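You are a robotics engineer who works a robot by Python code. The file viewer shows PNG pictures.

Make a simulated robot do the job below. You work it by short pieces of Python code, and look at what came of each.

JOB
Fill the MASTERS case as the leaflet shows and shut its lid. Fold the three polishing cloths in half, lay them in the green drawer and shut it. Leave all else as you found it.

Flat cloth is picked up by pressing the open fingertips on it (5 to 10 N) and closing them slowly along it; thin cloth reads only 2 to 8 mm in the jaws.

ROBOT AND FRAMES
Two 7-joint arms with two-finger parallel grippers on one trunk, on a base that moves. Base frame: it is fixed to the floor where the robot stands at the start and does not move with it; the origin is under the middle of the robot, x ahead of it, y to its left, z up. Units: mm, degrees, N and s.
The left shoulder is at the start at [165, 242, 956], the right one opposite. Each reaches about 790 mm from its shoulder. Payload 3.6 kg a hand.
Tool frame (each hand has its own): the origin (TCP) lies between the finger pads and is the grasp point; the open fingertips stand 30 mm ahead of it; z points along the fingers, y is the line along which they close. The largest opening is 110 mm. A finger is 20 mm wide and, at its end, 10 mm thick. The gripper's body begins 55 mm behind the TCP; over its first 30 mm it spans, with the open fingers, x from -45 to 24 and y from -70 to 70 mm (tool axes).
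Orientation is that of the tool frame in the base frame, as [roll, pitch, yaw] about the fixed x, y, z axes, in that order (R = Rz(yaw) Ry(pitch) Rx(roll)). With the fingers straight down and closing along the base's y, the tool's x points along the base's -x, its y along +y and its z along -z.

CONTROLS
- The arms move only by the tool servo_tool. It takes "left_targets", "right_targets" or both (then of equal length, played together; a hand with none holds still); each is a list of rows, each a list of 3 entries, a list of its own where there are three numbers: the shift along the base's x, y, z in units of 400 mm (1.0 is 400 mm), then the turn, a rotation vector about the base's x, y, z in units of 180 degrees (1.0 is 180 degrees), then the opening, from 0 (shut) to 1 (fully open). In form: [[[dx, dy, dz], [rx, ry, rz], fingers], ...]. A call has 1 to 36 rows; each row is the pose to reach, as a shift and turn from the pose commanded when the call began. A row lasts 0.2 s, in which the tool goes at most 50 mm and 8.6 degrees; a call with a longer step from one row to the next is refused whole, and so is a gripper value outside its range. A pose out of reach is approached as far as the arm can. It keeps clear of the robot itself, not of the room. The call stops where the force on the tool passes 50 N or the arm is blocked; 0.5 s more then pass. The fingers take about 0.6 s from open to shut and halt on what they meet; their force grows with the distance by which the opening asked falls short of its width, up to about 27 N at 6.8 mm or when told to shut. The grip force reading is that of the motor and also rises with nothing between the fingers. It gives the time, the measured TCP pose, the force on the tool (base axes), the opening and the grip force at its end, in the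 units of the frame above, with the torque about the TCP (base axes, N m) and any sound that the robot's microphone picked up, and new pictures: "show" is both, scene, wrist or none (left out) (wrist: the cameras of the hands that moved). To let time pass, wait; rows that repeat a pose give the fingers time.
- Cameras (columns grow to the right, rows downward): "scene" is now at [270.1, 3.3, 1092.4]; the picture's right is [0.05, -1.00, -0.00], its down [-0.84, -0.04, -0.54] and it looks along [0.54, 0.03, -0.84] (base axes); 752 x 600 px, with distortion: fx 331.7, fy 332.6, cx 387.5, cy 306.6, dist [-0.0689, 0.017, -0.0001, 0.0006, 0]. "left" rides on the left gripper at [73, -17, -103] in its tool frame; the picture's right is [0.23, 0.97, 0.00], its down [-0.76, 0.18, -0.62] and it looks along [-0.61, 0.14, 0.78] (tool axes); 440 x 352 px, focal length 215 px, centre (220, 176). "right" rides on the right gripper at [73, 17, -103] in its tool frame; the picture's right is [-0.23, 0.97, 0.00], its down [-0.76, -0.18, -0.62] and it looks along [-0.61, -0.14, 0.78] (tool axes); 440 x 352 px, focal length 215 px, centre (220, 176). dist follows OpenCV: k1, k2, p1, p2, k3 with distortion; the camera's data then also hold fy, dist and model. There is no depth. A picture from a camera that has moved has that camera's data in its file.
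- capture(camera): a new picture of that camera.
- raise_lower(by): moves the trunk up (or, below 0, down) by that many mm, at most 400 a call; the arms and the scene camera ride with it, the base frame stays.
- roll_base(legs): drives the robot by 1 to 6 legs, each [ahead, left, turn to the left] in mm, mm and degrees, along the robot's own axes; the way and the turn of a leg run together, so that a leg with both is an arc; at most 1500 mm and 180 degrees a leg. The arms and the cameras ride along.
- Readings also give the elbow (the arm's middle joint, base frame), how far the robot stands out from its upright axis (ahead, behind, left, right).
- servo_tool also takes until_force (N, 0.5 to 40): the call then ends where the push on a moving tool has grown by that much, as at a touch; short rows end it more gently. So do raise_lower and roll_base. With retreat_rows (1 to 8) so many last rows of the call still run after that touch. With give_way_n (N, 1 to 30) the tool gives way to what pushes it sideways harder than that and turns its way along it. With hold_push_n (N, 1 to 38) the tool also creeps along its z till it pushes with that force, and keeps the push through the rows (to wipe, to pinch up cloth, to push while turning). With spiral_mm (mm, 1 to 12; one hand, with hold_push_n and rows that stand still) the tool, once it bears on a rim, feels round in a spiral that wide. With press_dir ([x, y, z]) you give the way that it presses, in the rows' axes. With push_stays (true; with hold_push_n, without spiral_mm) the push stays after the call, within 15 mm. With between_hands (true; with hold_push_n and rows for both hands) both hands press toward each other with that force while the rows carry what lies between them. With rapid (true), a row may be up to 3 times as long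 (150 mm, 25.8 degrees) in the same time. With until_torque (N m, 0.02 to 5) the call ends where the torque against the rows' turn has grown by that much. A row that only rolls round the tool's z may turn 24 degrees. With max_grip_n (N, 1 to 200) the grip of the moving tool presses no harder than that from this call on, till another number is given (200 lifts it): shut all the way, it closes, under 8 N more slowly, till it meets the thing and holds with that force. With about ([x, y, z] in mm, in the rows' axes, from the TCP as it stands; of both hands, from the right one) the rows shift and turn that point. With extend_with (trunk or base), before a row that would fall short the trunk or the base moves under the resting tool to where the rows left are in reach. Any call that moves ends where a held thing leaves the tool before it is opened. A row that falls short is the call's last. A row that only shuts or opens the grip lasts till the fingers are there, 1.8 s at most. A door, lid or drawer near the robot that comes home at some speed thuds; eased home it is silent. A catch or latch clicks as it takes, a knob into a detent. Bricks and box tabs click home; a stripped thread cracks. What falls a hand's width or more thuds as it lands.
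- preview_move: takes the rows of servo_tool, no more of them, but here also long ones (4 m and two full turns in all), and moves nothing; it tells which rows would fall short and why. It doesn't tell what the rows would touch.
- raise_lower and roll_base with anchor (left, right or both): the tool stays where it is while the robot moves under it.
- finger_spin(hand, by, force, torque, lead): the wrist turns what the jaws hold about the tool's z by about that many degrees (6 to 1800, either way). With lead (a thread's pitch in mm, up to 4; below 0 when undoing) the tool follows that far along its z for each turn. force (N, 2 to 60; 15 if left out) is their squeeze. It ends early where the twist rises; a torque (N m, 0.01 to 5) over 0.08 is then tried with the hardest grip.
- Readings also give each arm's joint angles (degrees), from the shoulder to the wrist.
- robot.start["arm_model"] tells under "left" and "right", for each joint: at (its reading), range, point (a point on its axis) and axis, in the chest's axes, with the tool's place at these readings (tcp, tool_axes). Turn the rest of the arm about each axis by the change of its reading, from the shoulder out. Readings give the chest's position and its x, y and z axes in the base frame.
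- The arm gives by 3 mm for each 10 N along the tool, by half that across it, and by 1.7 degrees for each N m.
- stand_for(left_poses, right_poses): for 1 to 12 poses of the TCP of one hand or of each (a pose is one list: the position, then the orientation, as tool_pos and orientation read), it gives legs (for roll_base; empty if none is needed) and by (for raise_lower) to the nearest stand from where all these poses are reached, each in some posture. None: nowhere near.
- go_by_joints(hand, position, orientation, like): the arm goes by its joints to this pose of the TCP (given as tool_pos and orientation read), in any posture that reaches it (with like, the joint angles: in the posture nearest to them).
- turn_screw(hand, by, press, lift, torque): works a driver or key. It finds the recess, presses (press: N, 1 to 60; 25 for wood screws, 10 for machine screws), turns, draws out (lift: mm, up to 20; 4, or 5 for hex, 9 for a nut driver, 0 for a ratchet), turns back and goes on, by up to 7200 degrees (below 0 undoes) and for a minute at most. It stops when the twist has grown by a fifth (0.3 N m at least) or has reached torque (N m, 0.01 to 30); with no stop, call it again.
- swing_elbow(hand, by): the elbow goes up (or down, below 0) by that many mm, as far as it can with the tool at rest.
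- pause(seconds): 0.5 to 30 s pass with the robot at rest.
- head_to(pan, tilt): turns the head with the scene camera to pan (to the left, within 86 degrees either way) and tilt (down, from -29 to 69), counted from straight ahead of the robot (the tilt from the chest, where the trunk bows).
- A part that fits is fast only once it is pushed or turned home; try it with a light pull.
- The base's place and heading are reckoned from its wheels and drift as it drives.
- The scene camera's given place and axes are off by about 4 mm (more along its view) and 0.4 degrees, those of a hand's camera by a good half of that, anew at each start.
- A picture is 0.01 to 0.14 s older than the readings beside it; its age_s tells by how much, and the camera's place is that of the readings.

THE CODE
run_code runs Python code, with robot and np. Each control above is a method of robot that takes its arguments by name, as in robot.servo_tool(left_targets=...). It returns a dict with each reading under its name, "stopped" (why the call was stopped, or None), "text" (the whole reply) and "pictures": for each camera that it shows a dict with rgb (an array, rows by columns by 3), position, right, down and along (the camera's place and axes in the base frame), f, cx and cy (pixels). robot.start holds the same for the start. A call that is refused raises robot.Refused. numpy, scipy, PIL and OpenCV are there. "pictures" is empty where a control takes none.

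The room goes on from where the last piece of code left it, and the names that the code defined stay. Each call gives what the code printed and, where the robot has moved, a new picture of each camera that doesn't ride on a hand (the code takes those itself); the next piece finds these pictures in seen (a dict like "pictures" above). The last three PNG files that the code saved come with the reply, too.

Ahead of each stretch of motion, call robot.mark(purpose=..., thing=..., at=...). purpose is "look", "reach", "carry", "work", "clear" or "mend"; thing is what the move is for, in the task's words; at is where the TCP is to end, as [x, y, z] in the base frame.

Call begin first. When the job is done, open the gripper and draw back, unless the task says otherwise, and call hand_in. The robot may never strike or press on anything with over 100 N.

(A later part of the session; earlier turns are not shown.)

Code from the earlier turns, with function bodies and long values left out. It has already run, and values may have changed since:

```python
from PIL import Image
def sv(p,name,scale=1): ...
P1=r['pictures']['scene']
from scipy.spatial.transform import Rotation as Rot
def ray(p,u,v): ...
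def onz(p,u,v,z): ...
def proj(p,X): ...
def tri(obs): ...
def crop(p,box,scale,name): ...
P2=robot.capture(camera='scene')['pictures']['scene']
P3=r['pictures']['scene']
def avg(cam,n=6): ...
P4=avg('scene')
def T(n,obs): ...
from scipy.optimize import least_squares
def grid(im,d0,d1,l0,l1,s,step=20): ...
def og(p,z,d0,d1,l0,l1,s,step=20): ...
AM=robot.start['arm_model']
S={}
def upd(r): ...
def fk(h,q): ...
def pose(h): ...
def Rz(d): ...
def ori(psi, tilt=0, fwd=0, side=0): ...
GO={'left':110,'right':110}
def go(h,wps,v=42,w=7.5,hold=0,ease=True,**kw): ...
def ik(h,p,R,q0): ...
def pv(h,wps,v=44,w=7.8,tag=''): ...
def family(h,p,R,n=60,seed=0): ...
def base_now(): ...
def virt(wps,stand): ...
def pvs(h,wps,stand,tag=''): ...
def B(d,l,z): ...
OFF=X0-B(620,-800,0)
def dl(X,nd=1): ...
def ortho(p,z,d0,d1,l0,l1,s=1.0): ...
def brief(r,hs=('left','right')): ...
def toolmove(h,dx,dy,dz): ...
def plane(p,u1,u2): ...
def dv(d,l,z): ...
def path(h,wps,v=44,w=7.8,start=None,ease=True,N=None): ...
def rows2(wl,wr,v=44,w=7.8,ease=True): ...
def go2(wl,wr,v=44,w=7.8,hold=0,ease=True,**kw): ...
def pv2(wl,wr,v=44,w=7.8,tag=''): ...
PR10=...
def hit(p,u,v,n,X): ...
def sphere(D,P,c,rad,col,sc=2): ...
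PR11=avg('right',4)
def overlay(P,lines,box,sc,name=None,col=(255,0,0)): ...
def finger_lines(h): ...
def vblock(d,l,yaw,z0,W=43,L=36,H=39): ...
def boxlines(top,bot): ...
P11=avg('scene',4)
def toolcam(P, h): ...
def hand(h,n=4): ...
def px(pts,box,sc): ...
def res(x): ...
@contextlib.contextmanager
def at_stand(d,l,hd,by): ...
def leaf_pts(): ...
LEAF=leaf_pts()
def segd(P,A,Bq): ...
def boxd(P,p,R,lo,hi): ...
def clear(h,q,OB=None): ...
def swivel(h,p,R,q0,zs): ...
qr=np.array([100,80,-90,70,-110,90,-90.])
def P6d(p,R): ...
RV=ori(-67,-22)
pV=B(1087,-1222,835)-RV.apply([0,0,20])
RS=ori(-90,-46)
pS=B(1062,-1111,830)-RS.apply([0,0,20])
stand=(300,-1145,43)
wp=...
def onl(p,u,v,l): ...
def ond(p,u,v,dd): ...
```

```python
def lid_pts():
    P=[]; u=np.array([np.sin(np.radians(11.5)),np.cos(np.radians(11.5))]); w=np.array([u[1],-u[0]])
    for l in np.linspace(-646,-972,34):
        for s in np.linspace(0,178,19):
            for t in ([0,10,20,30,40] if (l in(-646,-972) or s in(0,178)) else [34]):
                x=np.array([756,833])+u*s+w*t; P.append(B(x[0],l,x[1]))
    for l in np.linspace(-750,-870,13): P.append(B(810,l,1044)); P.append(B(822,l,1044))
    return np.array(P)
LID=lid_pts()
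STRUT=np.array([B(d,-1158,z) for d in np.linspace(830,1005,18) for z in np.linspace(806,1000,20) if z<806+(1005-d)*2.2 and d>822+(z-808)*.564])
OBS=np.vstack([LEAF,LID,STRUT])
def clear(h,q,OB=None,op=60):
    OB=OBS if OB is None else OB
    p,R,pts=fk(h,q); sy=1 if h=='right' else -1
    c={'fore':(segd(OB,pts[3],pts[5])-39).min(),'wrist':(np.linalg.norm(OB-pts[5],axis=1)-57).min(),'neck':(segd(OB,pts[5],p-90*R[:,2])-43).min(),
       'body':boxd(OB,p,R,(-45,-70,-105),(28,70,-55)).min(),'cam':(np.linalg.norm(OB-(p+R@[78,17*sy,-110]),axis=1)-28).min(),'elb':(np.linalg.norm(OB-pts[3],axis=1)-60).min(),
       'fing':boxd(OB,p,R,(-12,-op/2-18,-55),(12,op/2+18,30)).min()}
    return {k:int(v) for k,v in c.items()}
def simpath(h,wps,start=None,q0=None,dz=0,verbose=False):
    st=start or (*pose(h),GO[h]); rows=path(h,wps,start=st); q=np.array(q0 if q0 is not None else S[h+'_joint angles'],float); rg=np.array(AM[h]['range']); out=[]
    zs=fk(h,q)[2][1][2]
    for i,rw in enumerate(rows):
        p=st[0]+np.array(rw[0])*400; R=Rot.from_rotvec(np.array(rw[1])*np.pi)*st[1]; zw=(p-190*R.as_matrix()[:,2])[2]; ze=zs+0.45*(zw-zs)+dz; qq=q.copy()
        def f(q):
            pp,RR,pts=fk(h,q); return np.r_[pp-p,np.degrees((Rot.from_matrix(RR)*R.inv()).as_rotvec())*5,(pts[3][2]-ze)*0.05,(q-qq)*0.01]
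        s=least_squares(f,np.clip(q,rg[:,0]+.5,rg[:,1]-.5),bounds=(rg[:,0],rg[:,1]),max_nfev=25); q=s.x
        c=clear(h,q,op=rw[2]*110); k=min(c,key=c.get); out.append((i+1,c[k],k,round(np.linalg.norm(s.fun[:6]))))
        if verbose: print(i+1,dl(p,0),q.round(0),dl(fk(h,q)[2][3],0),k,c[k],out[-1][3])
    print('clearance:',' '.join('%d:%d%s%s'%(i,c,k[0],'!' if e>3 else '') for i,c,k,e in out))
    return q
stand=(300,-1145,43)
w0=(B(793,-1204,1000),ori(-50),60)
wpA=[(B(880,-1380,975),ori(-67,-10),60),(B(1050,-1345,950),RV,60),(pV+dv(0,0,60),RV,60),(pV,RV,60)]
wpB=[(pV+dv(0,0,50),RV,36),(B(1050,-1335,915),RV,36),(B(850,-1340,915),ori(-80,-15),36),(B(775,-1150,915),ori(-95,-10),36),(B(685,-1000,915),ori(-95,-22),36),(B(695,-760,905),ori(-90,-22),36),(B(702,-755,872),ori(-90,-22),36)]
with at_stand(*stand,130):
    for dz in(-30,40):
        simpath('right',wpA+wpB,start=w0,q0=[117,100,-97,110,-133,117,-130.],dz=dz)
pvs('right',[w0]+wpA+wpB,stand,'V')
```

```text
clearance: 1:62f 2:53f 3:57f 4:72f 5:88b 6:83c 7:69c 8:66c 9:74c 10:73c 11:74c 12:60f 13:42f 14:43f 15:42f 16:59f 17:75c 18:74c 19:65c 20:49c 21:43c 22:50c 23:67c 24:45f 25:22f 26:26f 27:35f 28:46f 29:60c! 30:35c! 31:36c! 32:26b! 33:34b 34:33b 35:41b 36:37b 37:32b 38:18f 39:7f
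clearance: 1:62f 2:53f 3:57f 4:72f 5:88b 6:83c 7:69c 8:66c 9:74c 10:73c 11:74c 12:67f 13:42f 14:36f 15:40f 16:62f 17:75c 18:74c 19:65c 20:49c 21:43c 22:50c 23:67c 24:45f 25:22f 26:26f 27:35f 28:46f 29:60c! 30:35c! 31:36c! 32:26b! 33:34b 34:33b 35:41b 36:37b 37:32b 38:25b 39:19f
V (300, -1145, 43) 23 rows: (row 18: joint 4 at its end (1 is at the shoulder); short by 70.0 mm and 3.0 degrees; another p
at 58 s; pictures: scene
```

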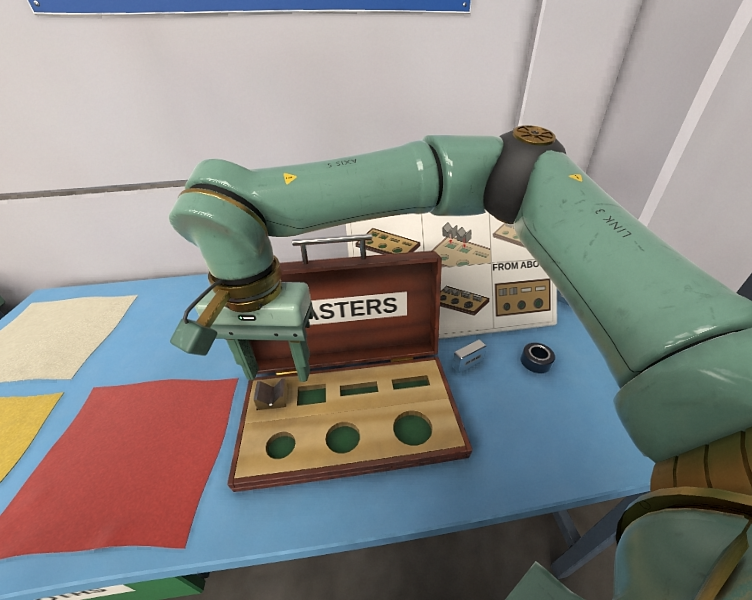

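```python
def chest(): return np.array(S['chest position'],float),Rot.from_matrix(np.array(S['chest axes']).T)
def virt(wps,stand):
    c0,C0=chest()
    with at_stand(*stand): c1,C1=chest()
    Q=C0*C1.inv()
    return [(c0+Q.apply(p-c1),Q*R,g) for p,R,g in wps]
stand=(345,-1140,50,240)
w0=(B(800,-1200,1100),ori(-50),60)
wpA=[(B(880,-1380,1020),ori(-67,-10),60),(B(1050,-1345,950),RV,60),(pV+dv(0,0,60),RV,60),(pV,RV,60)]
wpB=[(pV+dv(0,0,50),RV,36),(B(1040,-1345,915),RV,36),(B(860,-1360,915),ori(-80,-15),36),(B(795,-1170,905),ori(-90,-0),36),(B(685,-1010,905),ori(-90,-5),36),(B(695,-760,905),ori(-90,-22),36),(B(702,-755,872),ori(-90,-22),36)]
with at_stand(*stand):
    print(dl(fk('right',qr)[2][1]))
    for dz in(-30,40):
        simpath('right',wpA+wpB,start=w0,q0=[117,100,-97,110,-133,117,-130.],dz=dz)
pvs('right',[w0]+wpA+wpB,stand,'V')
pvs('right',[(B(690,-900,930),ori(-60),60),(B(750,-1030,860),ori(-70),60),(B(700,-1000,910),ori(-80),60),(B(703,-822,870),ori(-90),60),(B(690,-900,930),ori(-90),60),(B(690,-1020,920),ori(-90),60),(B(795,-1170,905),ori(-90),60),(B(900,-1322,860),ori(-145),60),(B(795,-1170,905),ori(-110),60),(B(690,-1020,920),ori(-90),60),(B(704,-908,870),ori(-90),60)],stand,'G')
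```

```text
[  573.2 -1243.9  1201.6]
clearance: 1:104f 2:92f 3:86f 4:87f 5:95f 6:99b 7:84c 8:71c 9:71c 10:77c 11:71c 12:79c 13:65f 14:50f 15:47f 16:55f 17:82c 18:69c 19:73c 20:67c 21:59c 22:59c 23:67c 24:71c 25:39b 26:8f 27:12f 28:21f 29:40f 30:39c 31:33c 32:46b 33:29b 34:32b 35:31b 36:41b 37:37b 38:32b 39:25b 40:19f
clearance: 1:104f 2:92f 3:86f 4:87f 5:95f 6:99b 7:84c 8:71c 9:71c 10:77c 11:71c 12:78c 13:76f 14:55f 15:47f 16:64f 17:82c 18:69c 19:73c 20:67c 21:59c 22:59c 23:67c 24:71c 25:39b 26:8f 27:12f 28:21f 29:40f 30:39c 31:33c 32:46b 33:29b 34:32b 35:31b 36:41b 37:37b 38:32b 39:25b 40:19f
V (345, -1140, 50, 240) 24 rows: every row is in reach
G (345, -1140, 50, 240) 25 rows: (row 14: joint 4 at its end (1 is at the shoulder); short by 33.0 mm and 0.0 degrees; another p
at 58 s; pictures: scene
```

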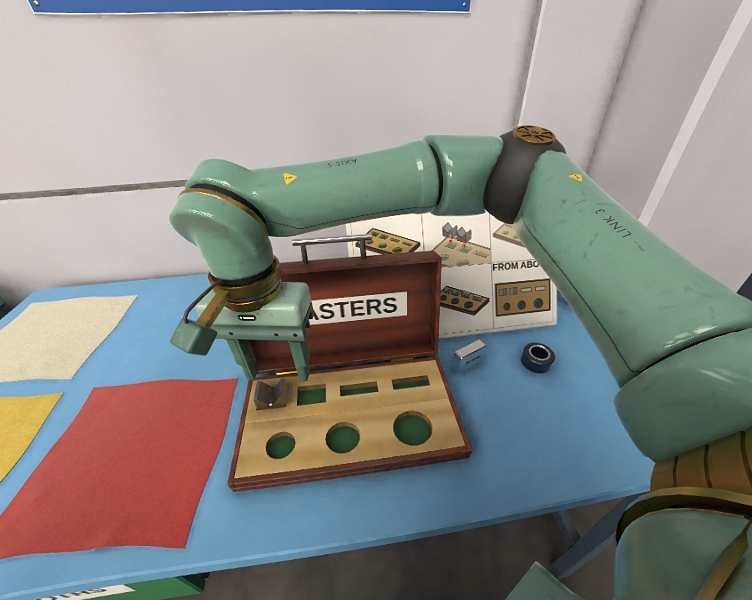

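```python
stand=(300,-1145,43,130)
VB=np.array([B(1087+x,-1222+y,845) for x in(-20,0,20) for y in(-22,0,22)])
RS=ori(-90,-42); pS=B(1062,-1111,830)-RS.apply([0,0,25])
print(dl(pS))
w0=(B(775,-1230,960),ori(-55),60)
wpA=[(B(880,-1385,950),ori(-75,-25),60),(B(1050,-1330,930),RS,60),(pS+dv(0,-45,55),RS,60),(pS,RS,60)]
wpB=[(pS+dv(0,-20,50),RS,36),(B(1050,-1320,915),RS,36),(B(900,-1375,915),RS,36),(B(810,-1320,900),RS,36),(B(800,-1310,850),RS,36),(B(810,-1340,900),RS,60)]
wpC=[(B(900,-1385,930),ori(-80,-30),60),(B(1050,-1345,930),RV,60),(pV+dv(0,0,60),RV,60),(pV,RV,60),(pV+dv(0,0,50),RV,36),(B(1045,-1350,920),RV,36),(B(860,-1370,930),RV,36)]
with at_stand(*stand):
    for dz in(-30,40):
        simpath('right',wpA+wpB+wpC,start=w0,q0=[117,100,-97,110,-133,117,-130.],dz=dz)
print('body to V-block',boxd(VB,pS,RS.as_matrix(),(-45,-70,-105),(28,70,-55)).min())
pvs('right',[w0]+wpA+wpB+wpC,stand,'ring,V')
with at_stand(*stand): c1,C1=chest()
c0,C0=chest(); Q=C0*C1.inv(); pw=c0+Q.apply(w0[0]-c1); Rw=Q*w0[1]; print(dl(pw),Rw.as_euler('xyz',degrees=True))
```

```text
[ 1062.  -1127.7   848.6]
clearance: 1:54f 2:52f 3:61f 4:84f 5:108c 6:106c 7:103c 8:106c 9:112c 10:96b 11:71b 12:54b 13:41f 14:34f 15:30b 16:36f 17:52b 18:60b 19:78b 20:104c 21:113c 22:116f 23:110f 24:103f 25:82f 26:59f 27:43f 28:43f 29:65f 30:83f 31:103f 32:104c 33:95c 34:88c 35:82c 36:72c 37:79c 38:52f 39:41f 40:39f 41:46f 42:80f 43:72c 44:80c 45:80c 46:77c 47:80c 48:92c 49:92f
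clearance: 1:54f 2:52f 3:61f 4:84f 5:108c 6:106c 7:103c 8:106c 9:112c 10:96b 11:71b 12:54b 13:41f 14:34f 15:27f 16:31f 17:52b 18:60b 19:79b 20:104c 21:113c 22:116f 23:110f 24:103f 25:82f 26:59f 27:43f 28:43f 29:65f 30:83f 31:103f 32:104c 33:95c 34:88c 35:82c 36:72c 37:79c 38:53f 39:38f 40:37f 41:45f 42:80f 43:72c 44:80c 45:80c 46:77c 47:80c 48:92c 49:92f
body to V-block 14.483399145733847
ring,V (300, -1145, 43, 130) 29 rows: (row 4: joint 4 at its end (1 is at the shoulder); short by 9.0 mm and 1.0 degrees; another pos
[  607.9 -1065.1   962.4] [ 1.79916001e+02 -1.65261983e-03  1.33617803e+02]
at 58 s; pictures: scene
```

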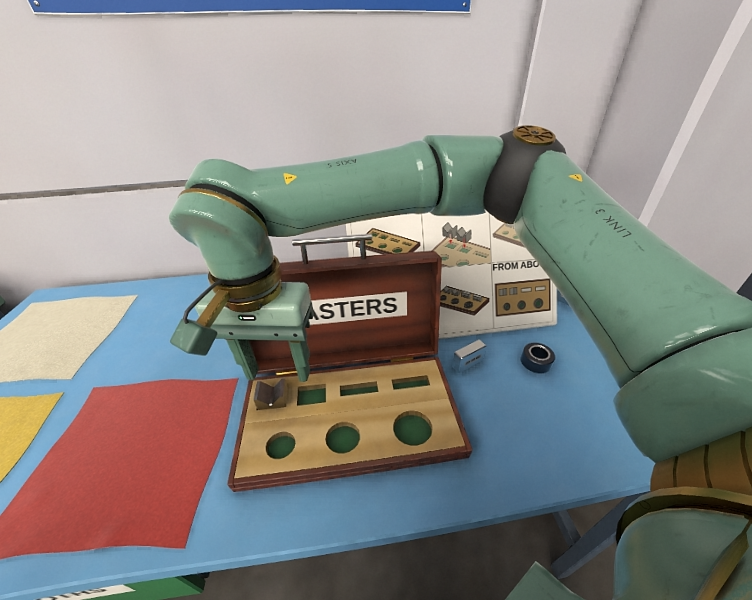

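```python
w0=(B(835,-1375,960),ori(-72,-20),60)
pw=c0+Q.apply(w0[0]-c1); Rw=Q*w0[1]; print(dl(pw))
pre=[(B(675,-1000,960),ori(-50,-5),60),(pw,Rw,60)]
simpath('right',pre)
rows=path('right',pre+virt(wpA[1:]+wpB+wpC,stand)); print(len(rows)); print(robot.preview_move(right_targets=rows[::-1][::2][::-1])['text'])
r_=pv('right',pre)
if 'every row' in r_['text']:
    robot.mark(purpose='reach',thing='small ring behind the leaflet',at=pS.round().tolist())
    r=go('right',pre)
    b=dl(base_now()[0]); hd=base_now()[1]-22; m=np.radians((hd+43)/2); D=np.array([300-b[0],-1145-b[1]])
    leg=[float(D[0]*np.cos(m)+D[1]*np.sin(m)),float(-D[0]*np.sin(m)+D[1]*np.cos(m)),float(43-hd)]; print(leg)
    r=upd(robot.roll_base(legs=[leg])); brief(r); print(dl(base_now()[0]),base_now()[1]-22)
    P12=avg('scene',3); PR16=hand('right'); sv(PR16,'right.png',3)
```

```text
[  632.7 -1220.1   962.3]
clearance: 1:67b 2:54b 3:44b 4:36b 5:31b 6:29b 7:34b 8:67b 9:95b 10:134b 11:169f 12:178f 13:183f
58
every row is in reach
 13 rows (every 1): every row is in reach
t 61.3 stopped: None
right dl [  633.  -1219.3   961.8] ori [-179.8, -20.3, 116.5] F [-0.9, 0.2, 0.8] Tq [-0.05, -0.13, -0.03] open 58.7 gf 0.0 q [119.4, 127.3, -86.3, 116.0, -117.8, 129.3, -117.7] elb [  369. -1341.  1050.]
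  | right joints allow a turn about the tool's z of: [310.0, -60.0]
[-54.79778926444905, -300.0998871904636, 13.399999999999999]
t 63.9 stopped: None
left dl [ 396.3 -658.9  921.4] ori [-179.8, 0.1, -84.4] F [0.3, 0.0, 0.3] Tq [0.0, 0.06, 0.0] open 69.5 gf 0.1 q [79.1, 67.4, -57.5, 130.9, -137.6, 129.3, -135.2] elb [ 119. -602. 1047.]
right dl [  832.2 -1375.8   961.8] ori [-179.8, -20.3, 129.9] F [-0.6, 0.0, 0.5] Tq [0.01, -0.08, -0.02] open 58.7 gf 0.0 q [119.4, 127.3, -86.4, 116.0, -117.8, 129.3, -117.7] elb [  604. -1556.  1050.]
[  299.1 -1145.1     0. ] 42.8
at 64 s; pictures: scene, right.png
```

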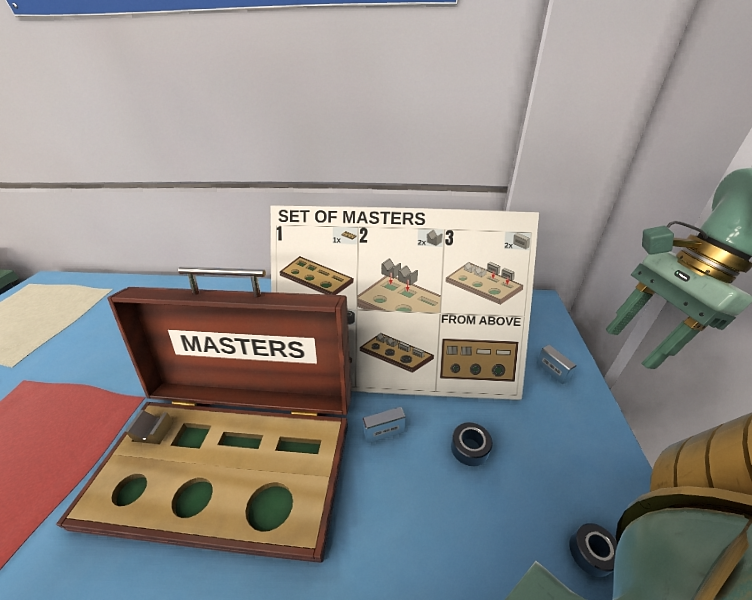

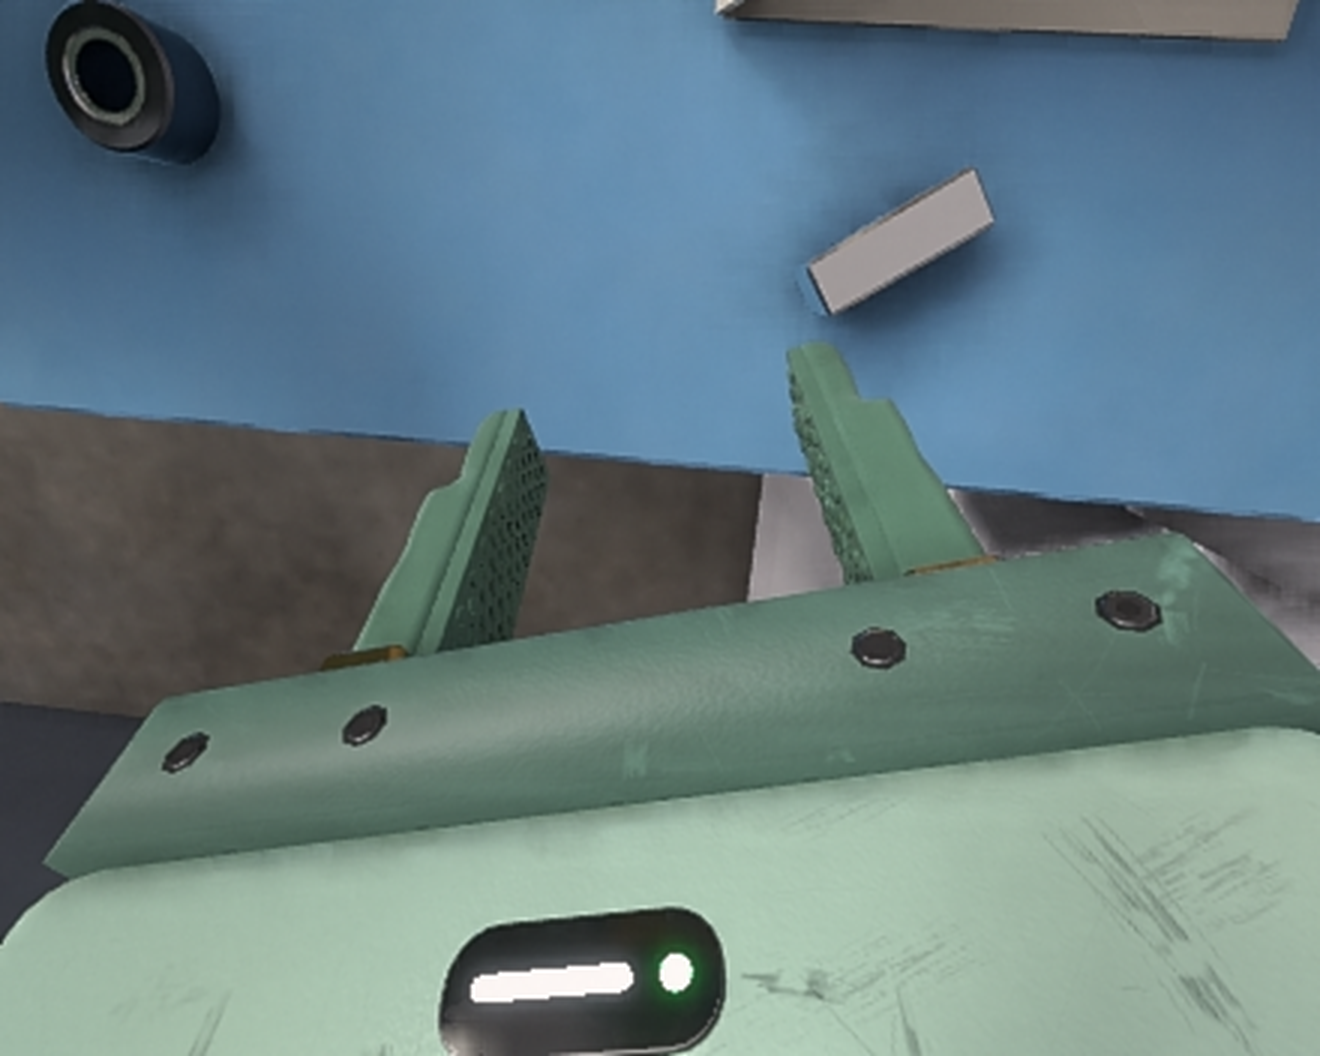

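```python
for z in (804,810): print('foot corner',dl(onz(PR16,1285/3,40/3,z)),'front corner',dl(onz(PR16,722/3,14/3,z)))
print('gauge',[dl(onz(PR16,u/3,v/3,843)) for u,v in [(973,167),(997,220),(833,316),(806,266)]])
print('gauge PR11',[dl(onz(PR11,*proj(PR11,[B(d,l,838)])[0],843)) for d,l in [(927.7,-1310.3),(917.5,-1295.5)]])
print('ringL',dl(onz(P12,474,438,834)),'was (725,-1153.5)  ringM',dl(onz(P12,599,545,834)),'was (602,-1282.5)')
print('leaf TR',ond(P12,539,211,962),'TL',ond(P12,270,206,962),' P11:',ond(P11,554.5,175,962),ond(P11,342,184,962))
Image.fromarray(og(P12,826,550,790,-1010,-630,3)).save('o.png')
```

```text
foot corner [ 1020.9 -1235.6   804. ] front corner [  828.1 -1241.3   804. ]
foot corner [ 1017.  -1237.9   810. ] front corner [  828.4 -1243.4   810. ]
gauge [array([  914.9, -1290.1,   843. ]), array([  926.3, -1304.6,   843. ]), array([  879.2, -1339.2,   843. ]), array([  867.2, -1324.1,   843. ])]
gauge PR11 [array([  923.8, -1308. ,   843. ]), array([  913.8, -1293.6,   843. ])]
ringL [  729.9 -1155.3   834. ] was (725,-1153.5)  ringM [  606.6 -1281.9   834. ] was (602,-1282.5)
leaf TR [  962.  -1240.5  1072.4] TL [ 962.  -826.  1065.3]  P11: [  962.  -1244.7  1070. ] [ 962.  -831.3 1068.1]
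at 64 s; pictures: o.png
```

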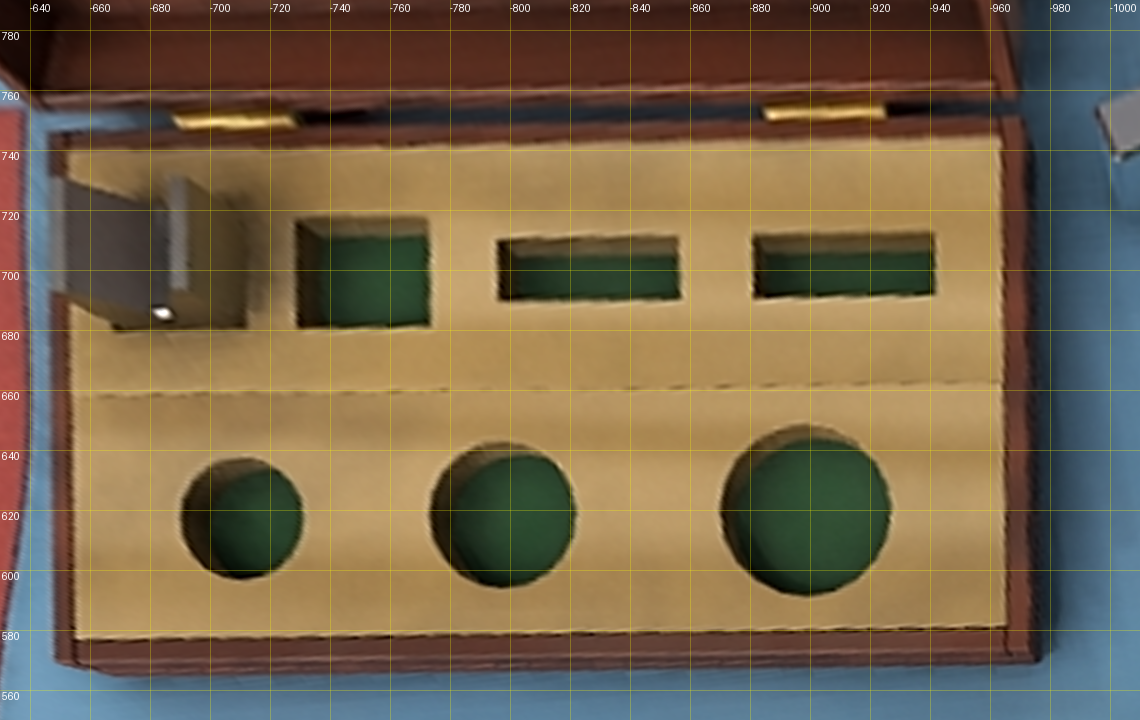

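```python
pS=B(1065,-1108,830)-RS.apply([0,0,25])
wp=[(B(930,-1385,945),ori(-80,-30),60),(B(1055,-1310,930),RS,58),(pS+dv(0,-50,62),RS,56)]
simpath('right',wp,dz=-20); r_=pv('right',wp+[(pS,RS,56)])
if 'every row' in r_['text']:
    r=go('right',wp,v=40)
    PR17=hand('right'); sv(PR17,'right.png',3); print(clear('right',S['right_joint angles']))
```

```text
clearance: 1:103f 2:105c 3:100c 4:97c 5:99c 6:102c 7:82b 8:68b 9:55b 10:47f
 12 rows (every 1): every row is in reach
t 64.9 stopped: stopped in row 4 (right hand): the arm was blocked (hand on something outside); the commanded pose is now the measured one
right dl [  886.5 -1385.    952.4] ori [-179.8, -25.5, 126.0] F [-0.8, -0.6, 0.7] Tq [0.04, -0.12, -0.06] open 58.7 gf 0.1 q [121.1, 120.7, -91.3, 101.1, -113.9, 124.4, -119.1] elb [  639. -1546.  1052.]
  | right joints allow a turn about the tool's z of: [310.0, -50.0]
  | the right wrist leant on something, up to 55 N
  | stops so far: 1
  | stopped in row 4 (right hand): the arm was blocked (hand on something outside); the commanded pose is now the measured one
{'fore': 197, 'wrist': 179, 'neck': 143, 'body': 124, 'cam': 108, 'elb': 353, 'fing': 112}
at 65 s; pictures: scene, right.png
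```

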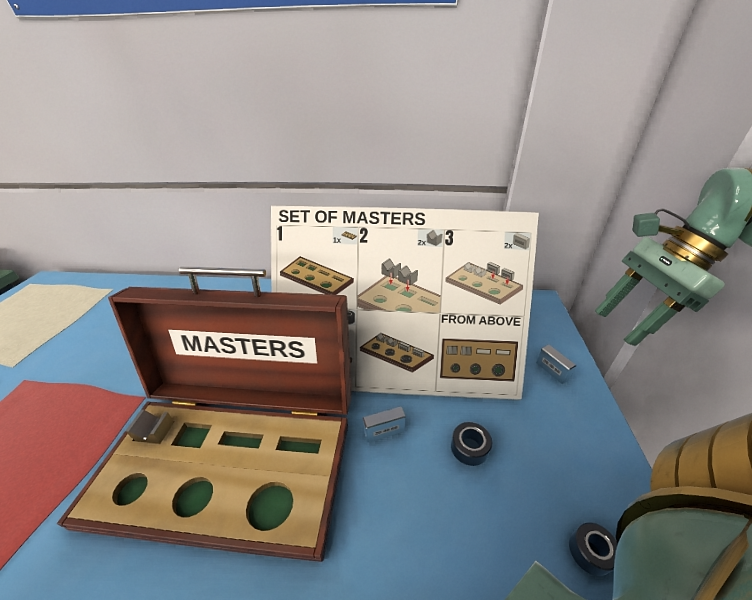

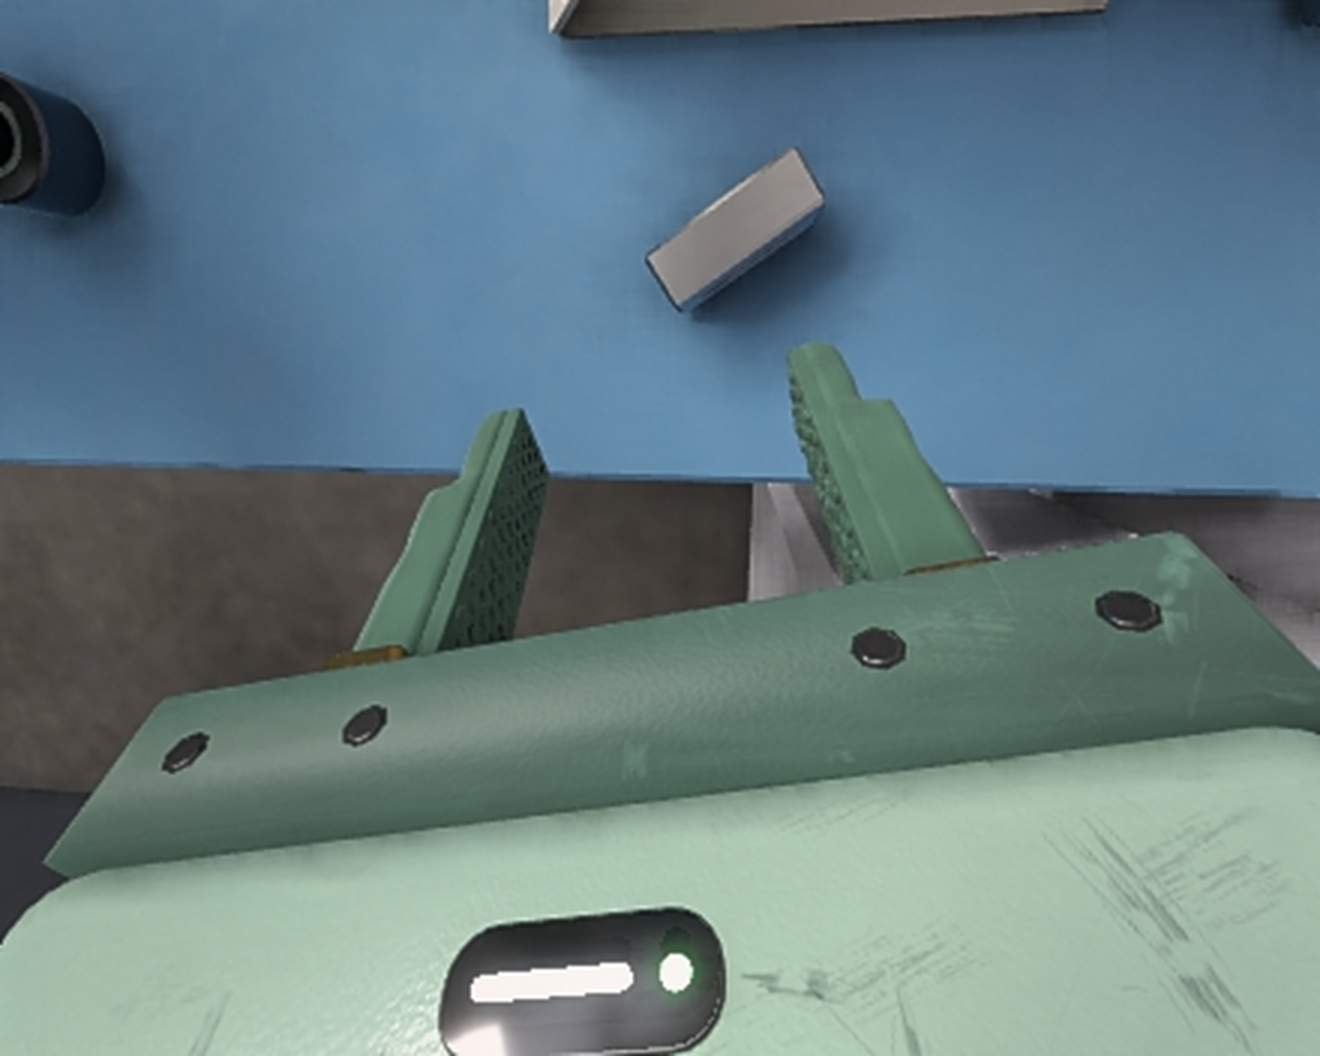

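```python
P13=avg('scene',3)
def bearing(p,u,v):
    o,d=ray(p,u,v); o=dl(o); d=dl(d*1000+OFF); return o[:2],d[:2]/np.linalg.norm(d[:2])
def cross2(obs):
    A=np.zeros((2,2));b=np.zeros(2);L=[]
    for p,u,v in obs:
        o,d=bearing(p,u,v); M=np.eye(2)-np.outer(d,d); A+=M;b+=M@o;L.append((o,M))
    X=np.linalg.solve(A,b); return X.round(),[round(np.linalg.norm(M@(X-o))) for o,M in L]
print('chamfer',cross2([(P4,702.5,0),(P4,557,350),(P3,392.5,0),(P3,391.5,350),(P1,387.5,20),(P2,361,0),(P11,728,50),(P11,680,158),(P12,612,365),(P13,612,365)]))
print('right edge',cross2([(P4,752,245),(P4,614,435),(P3,527.5,0),(P3,461,410),(P1,434,0),(P1,427,150),(P2,412.5,0),(PR11,713/3,560/3),(PR16,763/3,480/3),(PR17,752/3,490/3),(P11,680,365)]))
print('first step',cross2([(P4,494,0),(P4,464,240),(P11,543,0),(P11,507,170),(P12,550,0),(P12,510,205),(PR10,560/3,315/3),(PR10,885/3,577/3)]))
print('inner corner',cross2([(P4,602,0),(P4,548,210),(P11,640,0),(P11,568,235),(P12,692,0),(P12,575,295),(PR10,552/3,507/3),(PR10,637/3,612/3)]))
print('wrist',dl(fk('right',S['right_joint angles'])[2][5]))
sv(P13,'s1.png',2)
```

```text
chamfer (array([  870., -1420.]), [7, 10, 12, 15, 1, 2, 9, 2, 15, 15])
right edge (array([ 1022., -2110.]), [4, 16, 6, 5, 63, 68, 54, 19, 133, 80, 10])
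first step (array([ 1188., -1267.]), [12, 20, 1, 6, 13, 6, 7, 0])
inner corner (array([ 1178., -1489.]), [16, 27, 7, 8, 20, 15, 4, 4])
wrist [  906.  -1464.9  1124.1]
at 65 s; pictures: s1.png
```

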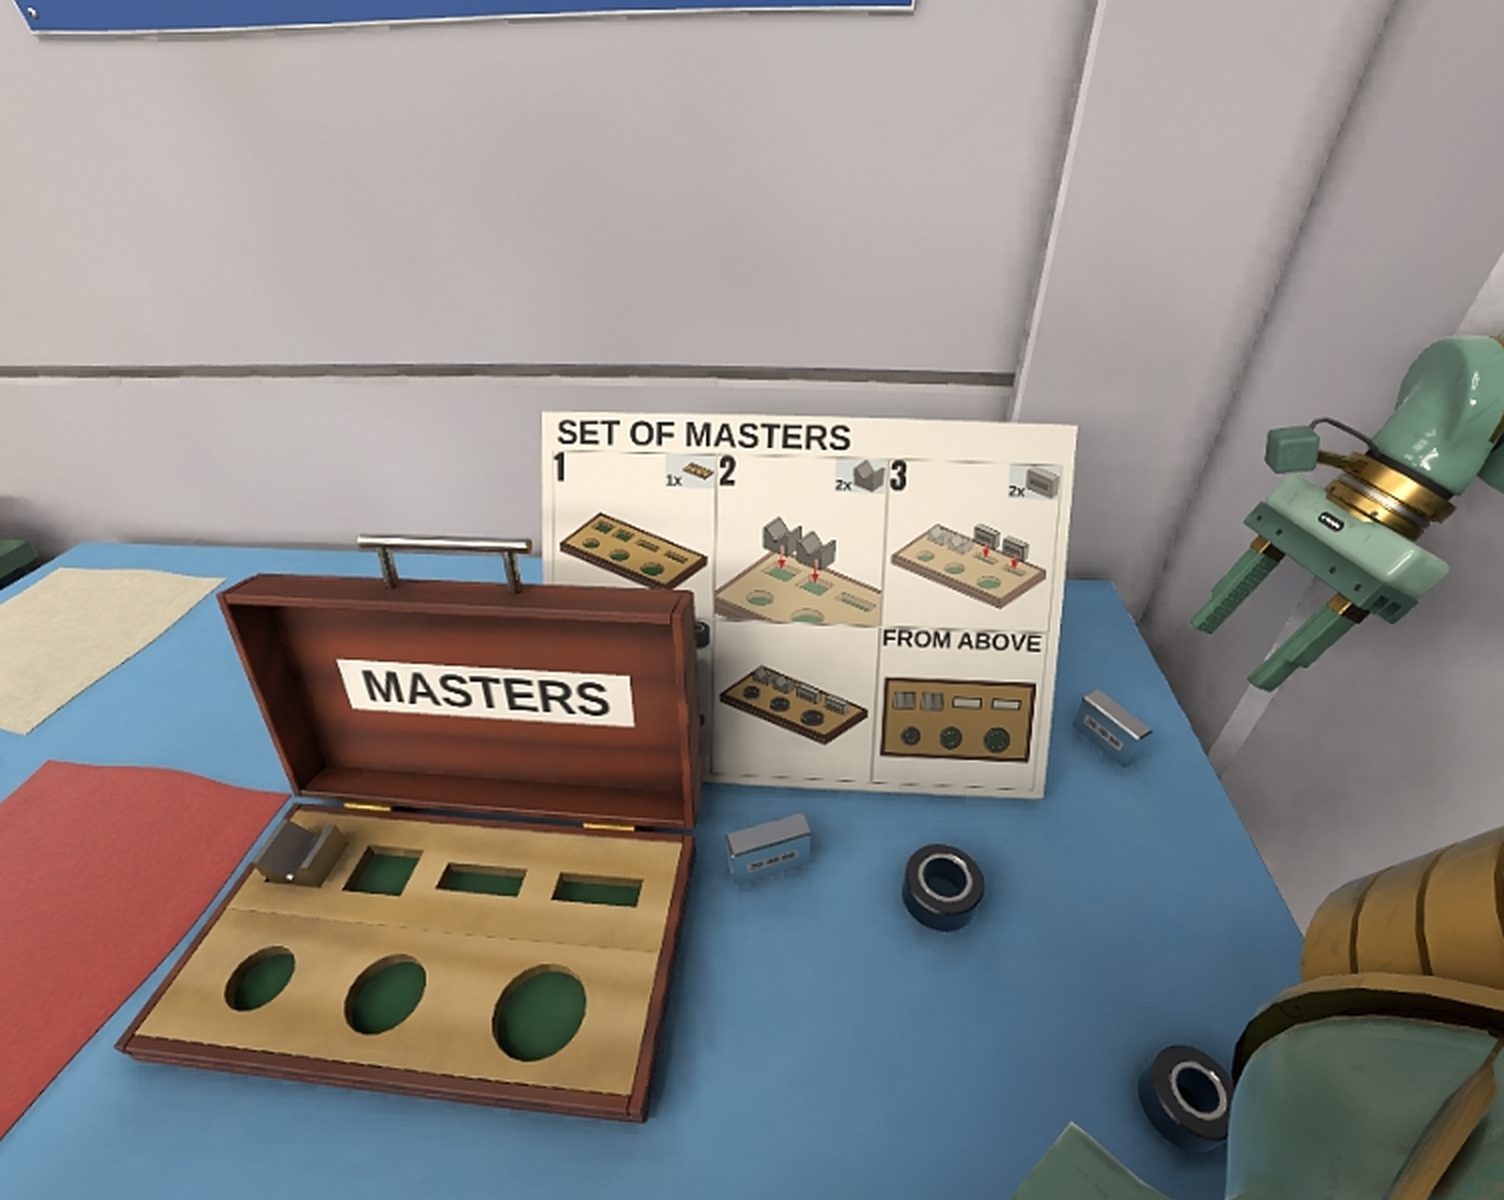

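```python
for n,p,uv in [('PR11 redge',PR11,(713/3,560/3)),('PR16 redge',PR16,(763/3,480/3)),('PR17 redge',PR17,(752/3,490/3)),('PR17 ch1',PR17,(770/3,487/3)),('PR17 ch2',PR17,(800/3,487/3)),('P13 ch1',P13,(1222/2,775/2)),('P13 ch2',P13,(1208/2,752/2)),('P11 ch',P11,(728,50)),('P11 redge',P11,(680,365)),('P3 ch',P3,(392,200)),('P4 ch',P4,(557,350)),('P1 ch',P1,(387.5,20))]:
    o,d=bearing(p,*uv); print(n,o,d.round(3),'at l=-1480: d=%.0f'%(o[0]+d[0]*(-1480-o[1])/d[1]),'at l=-1900: d=%.0f'%(o[0]+d[0]*(-1900-o[1])/d[1]))
print('right edge',cross2([(PR11,713/3,560/3),(PR16,763/3,480/3),(PR17,752/3,490/3),(P11,680,365),(P4,614,435),(P3,461,410)]))
print('chamfer',cross2([(PR17,785/3,487/3),(P13,1215/2,763/2),(P11,728,50),(P3,392,200)]))
print('inner',cross2([(P13,1395/2,0),(P13,1145/2,615/2),(P11,640,0),(P11,568,235),(PR10,552/3,507/3),(PR10,637/3,612/3)]))
crop(PR17,(230,140,440,220),6,'c.png')
```

```text
PR11 redge [  785.8 -1226.5] [ 0.238 -0.971] at l=-1480: d=848 at l=-1900: d=951
PR16 redge [  838.2 -1340. ] [ 0.392 -0.92 ] at l=-1480: d=898 at l=-1900: d=1077
PR17 redge [  897.8 -1360.3] [ 0.266 -0.964] at l=-1480: d=931 at l=-1900: d=1047
PR17 ch1 [  897.8 -1360.3] [ 0.405 -0.915] at l=-1480: d=951 at l=-1900: d=1137
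PR17 ch2 [  897.8 -1360.3] [ 0.581 -0.814] at l=-1480: d=983 at l=-1900: d=1283
P13 ch1 [  471.8 -1056.1] [ 0.735 -0.678] at l=-1480: d=932 at l=-1900: d=1387
P13 ch2 [  471.8 -1056.1] [ 0.758 -0.652] at l=-1480: d=965 at l=-1900: d=1453
P11 ch [ 358.9 -824.8] [ 0.66  -0.751] at l=-1480: d=935 at l=-1900: d=1304
P11 redge [ 358.9 -824.8] [ 0.465 -0.885] at l=-1480: d=703 at l=-1900: d=923
P3 ch [ 367.9 -979.1] [ 0.738 -0.674] at l=-1480: d=916 at l=-1900: d=1376
P4 ch [ 386.5 -933.3] [ 0.694 -0.72 ] at l=-1480: d=914 at l=-1900: d=1319
P1 ch [ 246.  -140.1] [ 0.438 -0.899] at l=-1480: d=898 at l=-1900: d=1103
right edge (array([ 1094., -2201.]), [68, 103, 34, 11, 37, 22])
chamfer (array([ 1001., -1544.]), [3, 13, 7, 9])
inner (array([ 1177., -1481.]), [6, 3, 2, 13, 2, 2])
at 65 s; pictures: c.png
```

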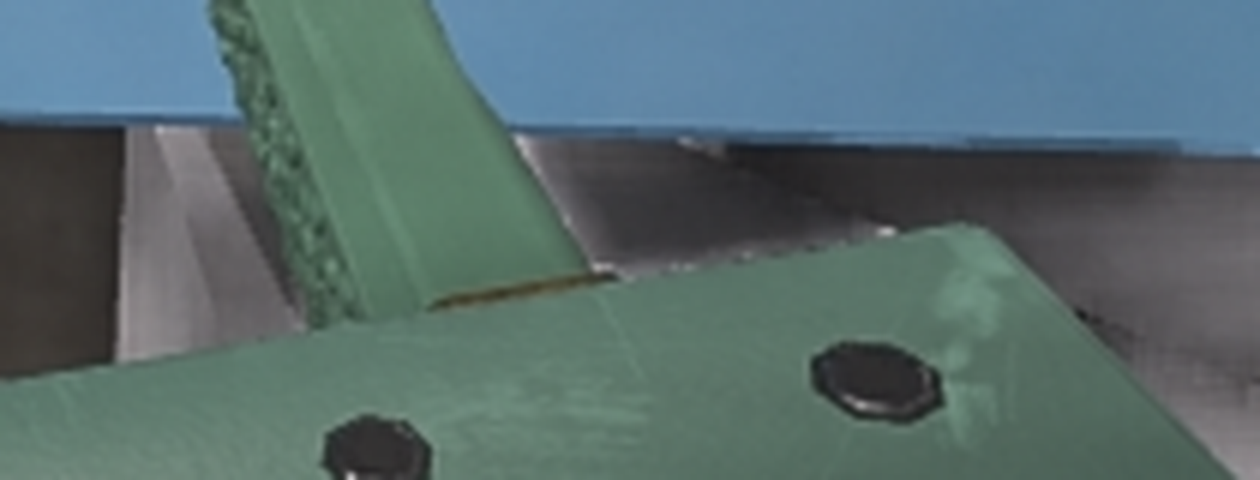

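```python
zz=np.arange(780,1420,15)
PIL=np.array([B(935,l,z) for l in np.arange(-1475,-1900,-15) for z in zz]+[B(d,-1475,z) for d in np.arange(935,1180,15) for z in zz]+[B(1175,l,z) for l in np.arange(-1260,-1480,-15) for z in zz])
OBS=np.vstack([LEAF,LID,STRUT,PIL])
print(clear('right',S['right_joint angles']))
wp=[(B(895,-1335,935),ori(-85,-20,22),58),(B(1030,-1290,925),ori(-88,-25,20),58),(B(1062,-1215,918),ori(-90,-36,6),58),(pS+dv(0,-50,62),RS,56)]
for dz in(-40,20): q=simpath('right',wp+[(pS,RS,56)],dz=dz,verbose=(dz<0))
r_=pv('right',wp+[(pS,RS,56)])
```

```text
{'fore': -8, 'wrist': -26, 'neck': -12, 'body': 14, 'cam': 94, 'elb': 237, 'fing': 64}
1 [  884. -1378.   949.] [ 115.  123.  -89.  106. -107.  113. -112.] [  624. -1552.  1066.] wrist -8 0
2 [  885. -1364.   943.] [ 115.  126.  -90.  113. -107.  101. -102.] [  607. -1556.  1064.] wrist 21 0
3 [  890. -1348.   938.] [ 115.  128.  -91.  120. -109.   91.  -92.] [  598. -1557.  1060.] wrist 48 0
4 [  903. -1328.   933.] [ 116.  126.  -94.  123. -113.   84.  -83.] [  606. -1555.  1056.] wrist 65 0
5 [  946. -1319.   930.] [ 120.  119.  -98.  114. -112.   83.  -84.] [  644. -1544.  1054.] cam 34 0
6 [  988. -1312.   928.] [ 125.  112. -103.  104. -111.   83.  -87.] [  681. -1528.  1053.] cam 11 0
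7 [ 1027. -1294.   925.] [ 136.  106. -114.   95. -110.   82.  -88.] [  716. -1506.  1051.] cam 12 0
8 [ 1042. -1263.   923.] [ 156.  101. -134.   87. -105.   84.  -89.] [  744. -1484.  1050.] cam 26 0
9 [ 1056. -1230.   920.] [ 158.   90. -147.   79.  -84.   76.  -90.] [  771. -1461.  1090.] body 37 0
10 [ 1065. -1195.   915.] [ 62.  82. -46.  70. -86.  83. -91.] [  792. -1432.  1064.] body 41 0
11 [ 1066. -1159.   901.] [ 55.  73. -33.  68. -93.  87. -90.] [  803. -1407.  1031.] body 39 0
12 [ 1065. -1133.   866.] [ 56.  69. -36.  66. -93.  82. -88.] [  807. -1391.  1014.] fore 32 0
13 [ 1065. -1125.   849.] [ 55.  67. -37.  65. -93.  80. -88.] [  808. -1384.  1006.] body 28 0
clearance: 1:-8w 2:21w 3:48w 4:65w 5:34c 6:11c 7:12c 8:26c 9:37b 10:41b 11:39b 12:32f 13:28b
clearance: 1:-8w 2:21w 3:48w 4:65w 5:34c 6:11c 7:12c 8:26c 9:37b 10:41b 11:39b 12:29f 13:26f
 13 rows (every 1): every row is in reach
at 65 s; pictures: scene
```

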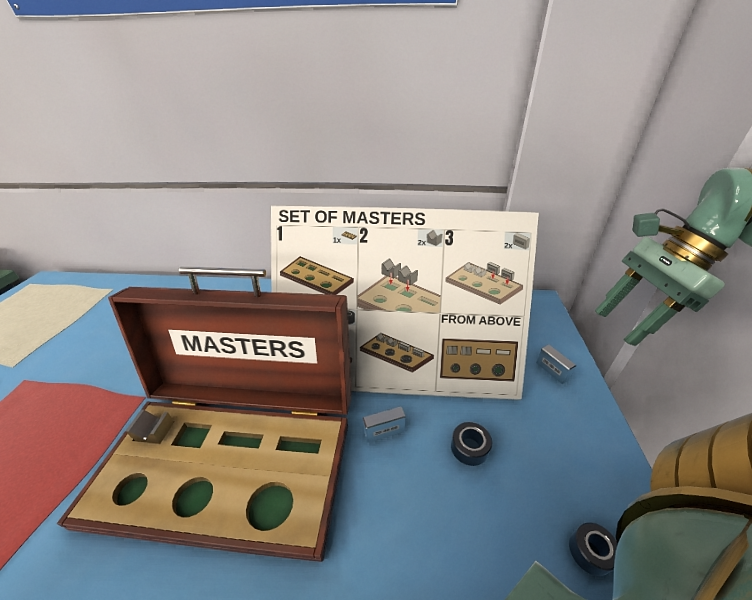

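```python
wp=[(B(895,-1345,935),ori(-85,-20,24),58),(B(1040,-1322,925),ori(-88,-24,28),58),(B(1068,-1225,918),ori(-90,-36,10),58),(pS+dv(0,-50,62),RS,56)]
for dz in(-40,20): q=simpath('right',wp+[(pS,RS,56)],dz=dz)
r_=pv('right',wp+[(pS,RS,56)])
```

```text
clearance: 1:-11w 2:15w 3:39w 4:55b 5:47w 6:20w 7:8w 8:20f 9:25f 10:35f 11:40b 12:39b 13:40b 14:32f 15:28b
clearance: 1:-11w 2:15w 3:39w 4:55b 5:47w 6:20w 7:8w 8:19f 9:25f 10:34f 11:40b 12:39b 13:40b 14:29f 15:26f
 15 rows (every 1): every row is in reach
at 65 s; pictures: scene
```

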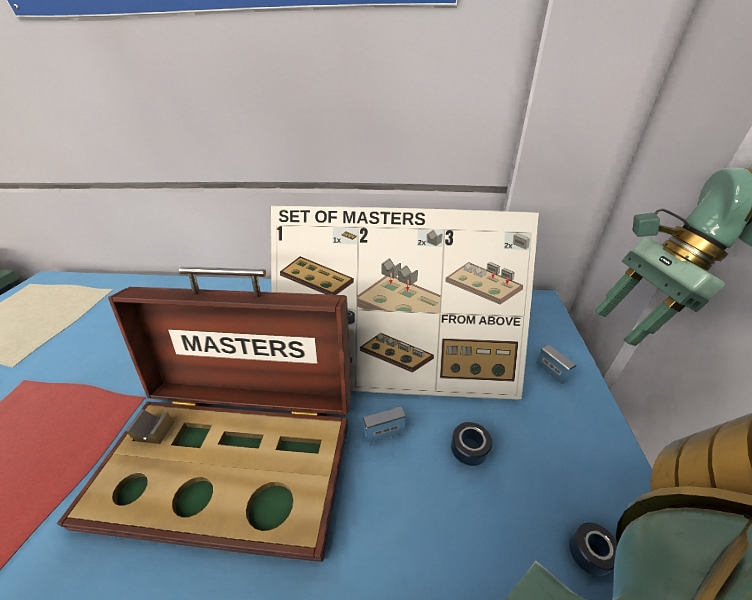

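```python
wp=[(B(895,-1335,985),ori(-85,-16,14),58),(B(1035,-1292,990),ori(-88,-18,10),58),(B(1068,-1222,940),ori(-90,-34,3),58),(pS+dv(0,-50,62),RS,56)]
for dz in(-40,20): q=simpath('right',wp+[(pS,RS,56)],dz=dz)
r_=pv('right',wp+[(pS,RS,56)])
```

```text
clearance: 1:-7w 2:23w 3:55w 4:53w 5:27c 6:28c 7:38b 8:29b 9:35b 10:37b 11:40b 12:33f 13:28b
clearance: 1:-7w 2:23w 3:55w 4:53w 5:27c 6:28c 7:38b 8:29b 9:35b 10:37b 11:40b 12:30f 13:26f
 13 rows (every 1): every row is in reach
at 65 s; pictures: scene
```

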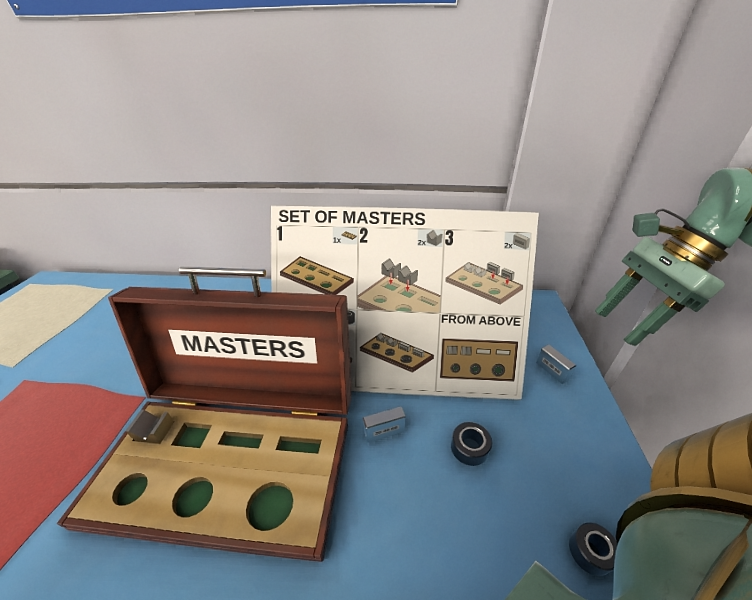

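```python
robot.mark(purpose='reach',thing='small ring behind the leaflet',at=pS.round().tolist())
r=go('right',wp,v=24,w=6)
PR17=hand('right'); sv(PR17,'right.png',3); print(clear('right',S['right_joint angles']))
```

```text
t 69.6 stopped: None
right dl [ 1065.7 -1176.1   909.9] ori [-179.7, -42.1, 111.7] F [-0.8, -0.4, 0.4] Tq [0.03, -0.1, -0.08] open 55.7 gf 0.0 q [107.2, 80.8, -102.5, 68.0, -67.0, 75.7, -93.6] elb [  804. -1421.  1091.]
  | right joints allow a turn about the tool's z of: [270.0, -70.0]
  | the right wrist leant on something, up to 12 N
  | stops so far: 1
{'fore': 55, 'wrist': 52, 'neck': 66, 'body': 39, 'cam': 86, 'elb': 82, 'fing': 45}
at 70 s; pictures: scene, right.png
```

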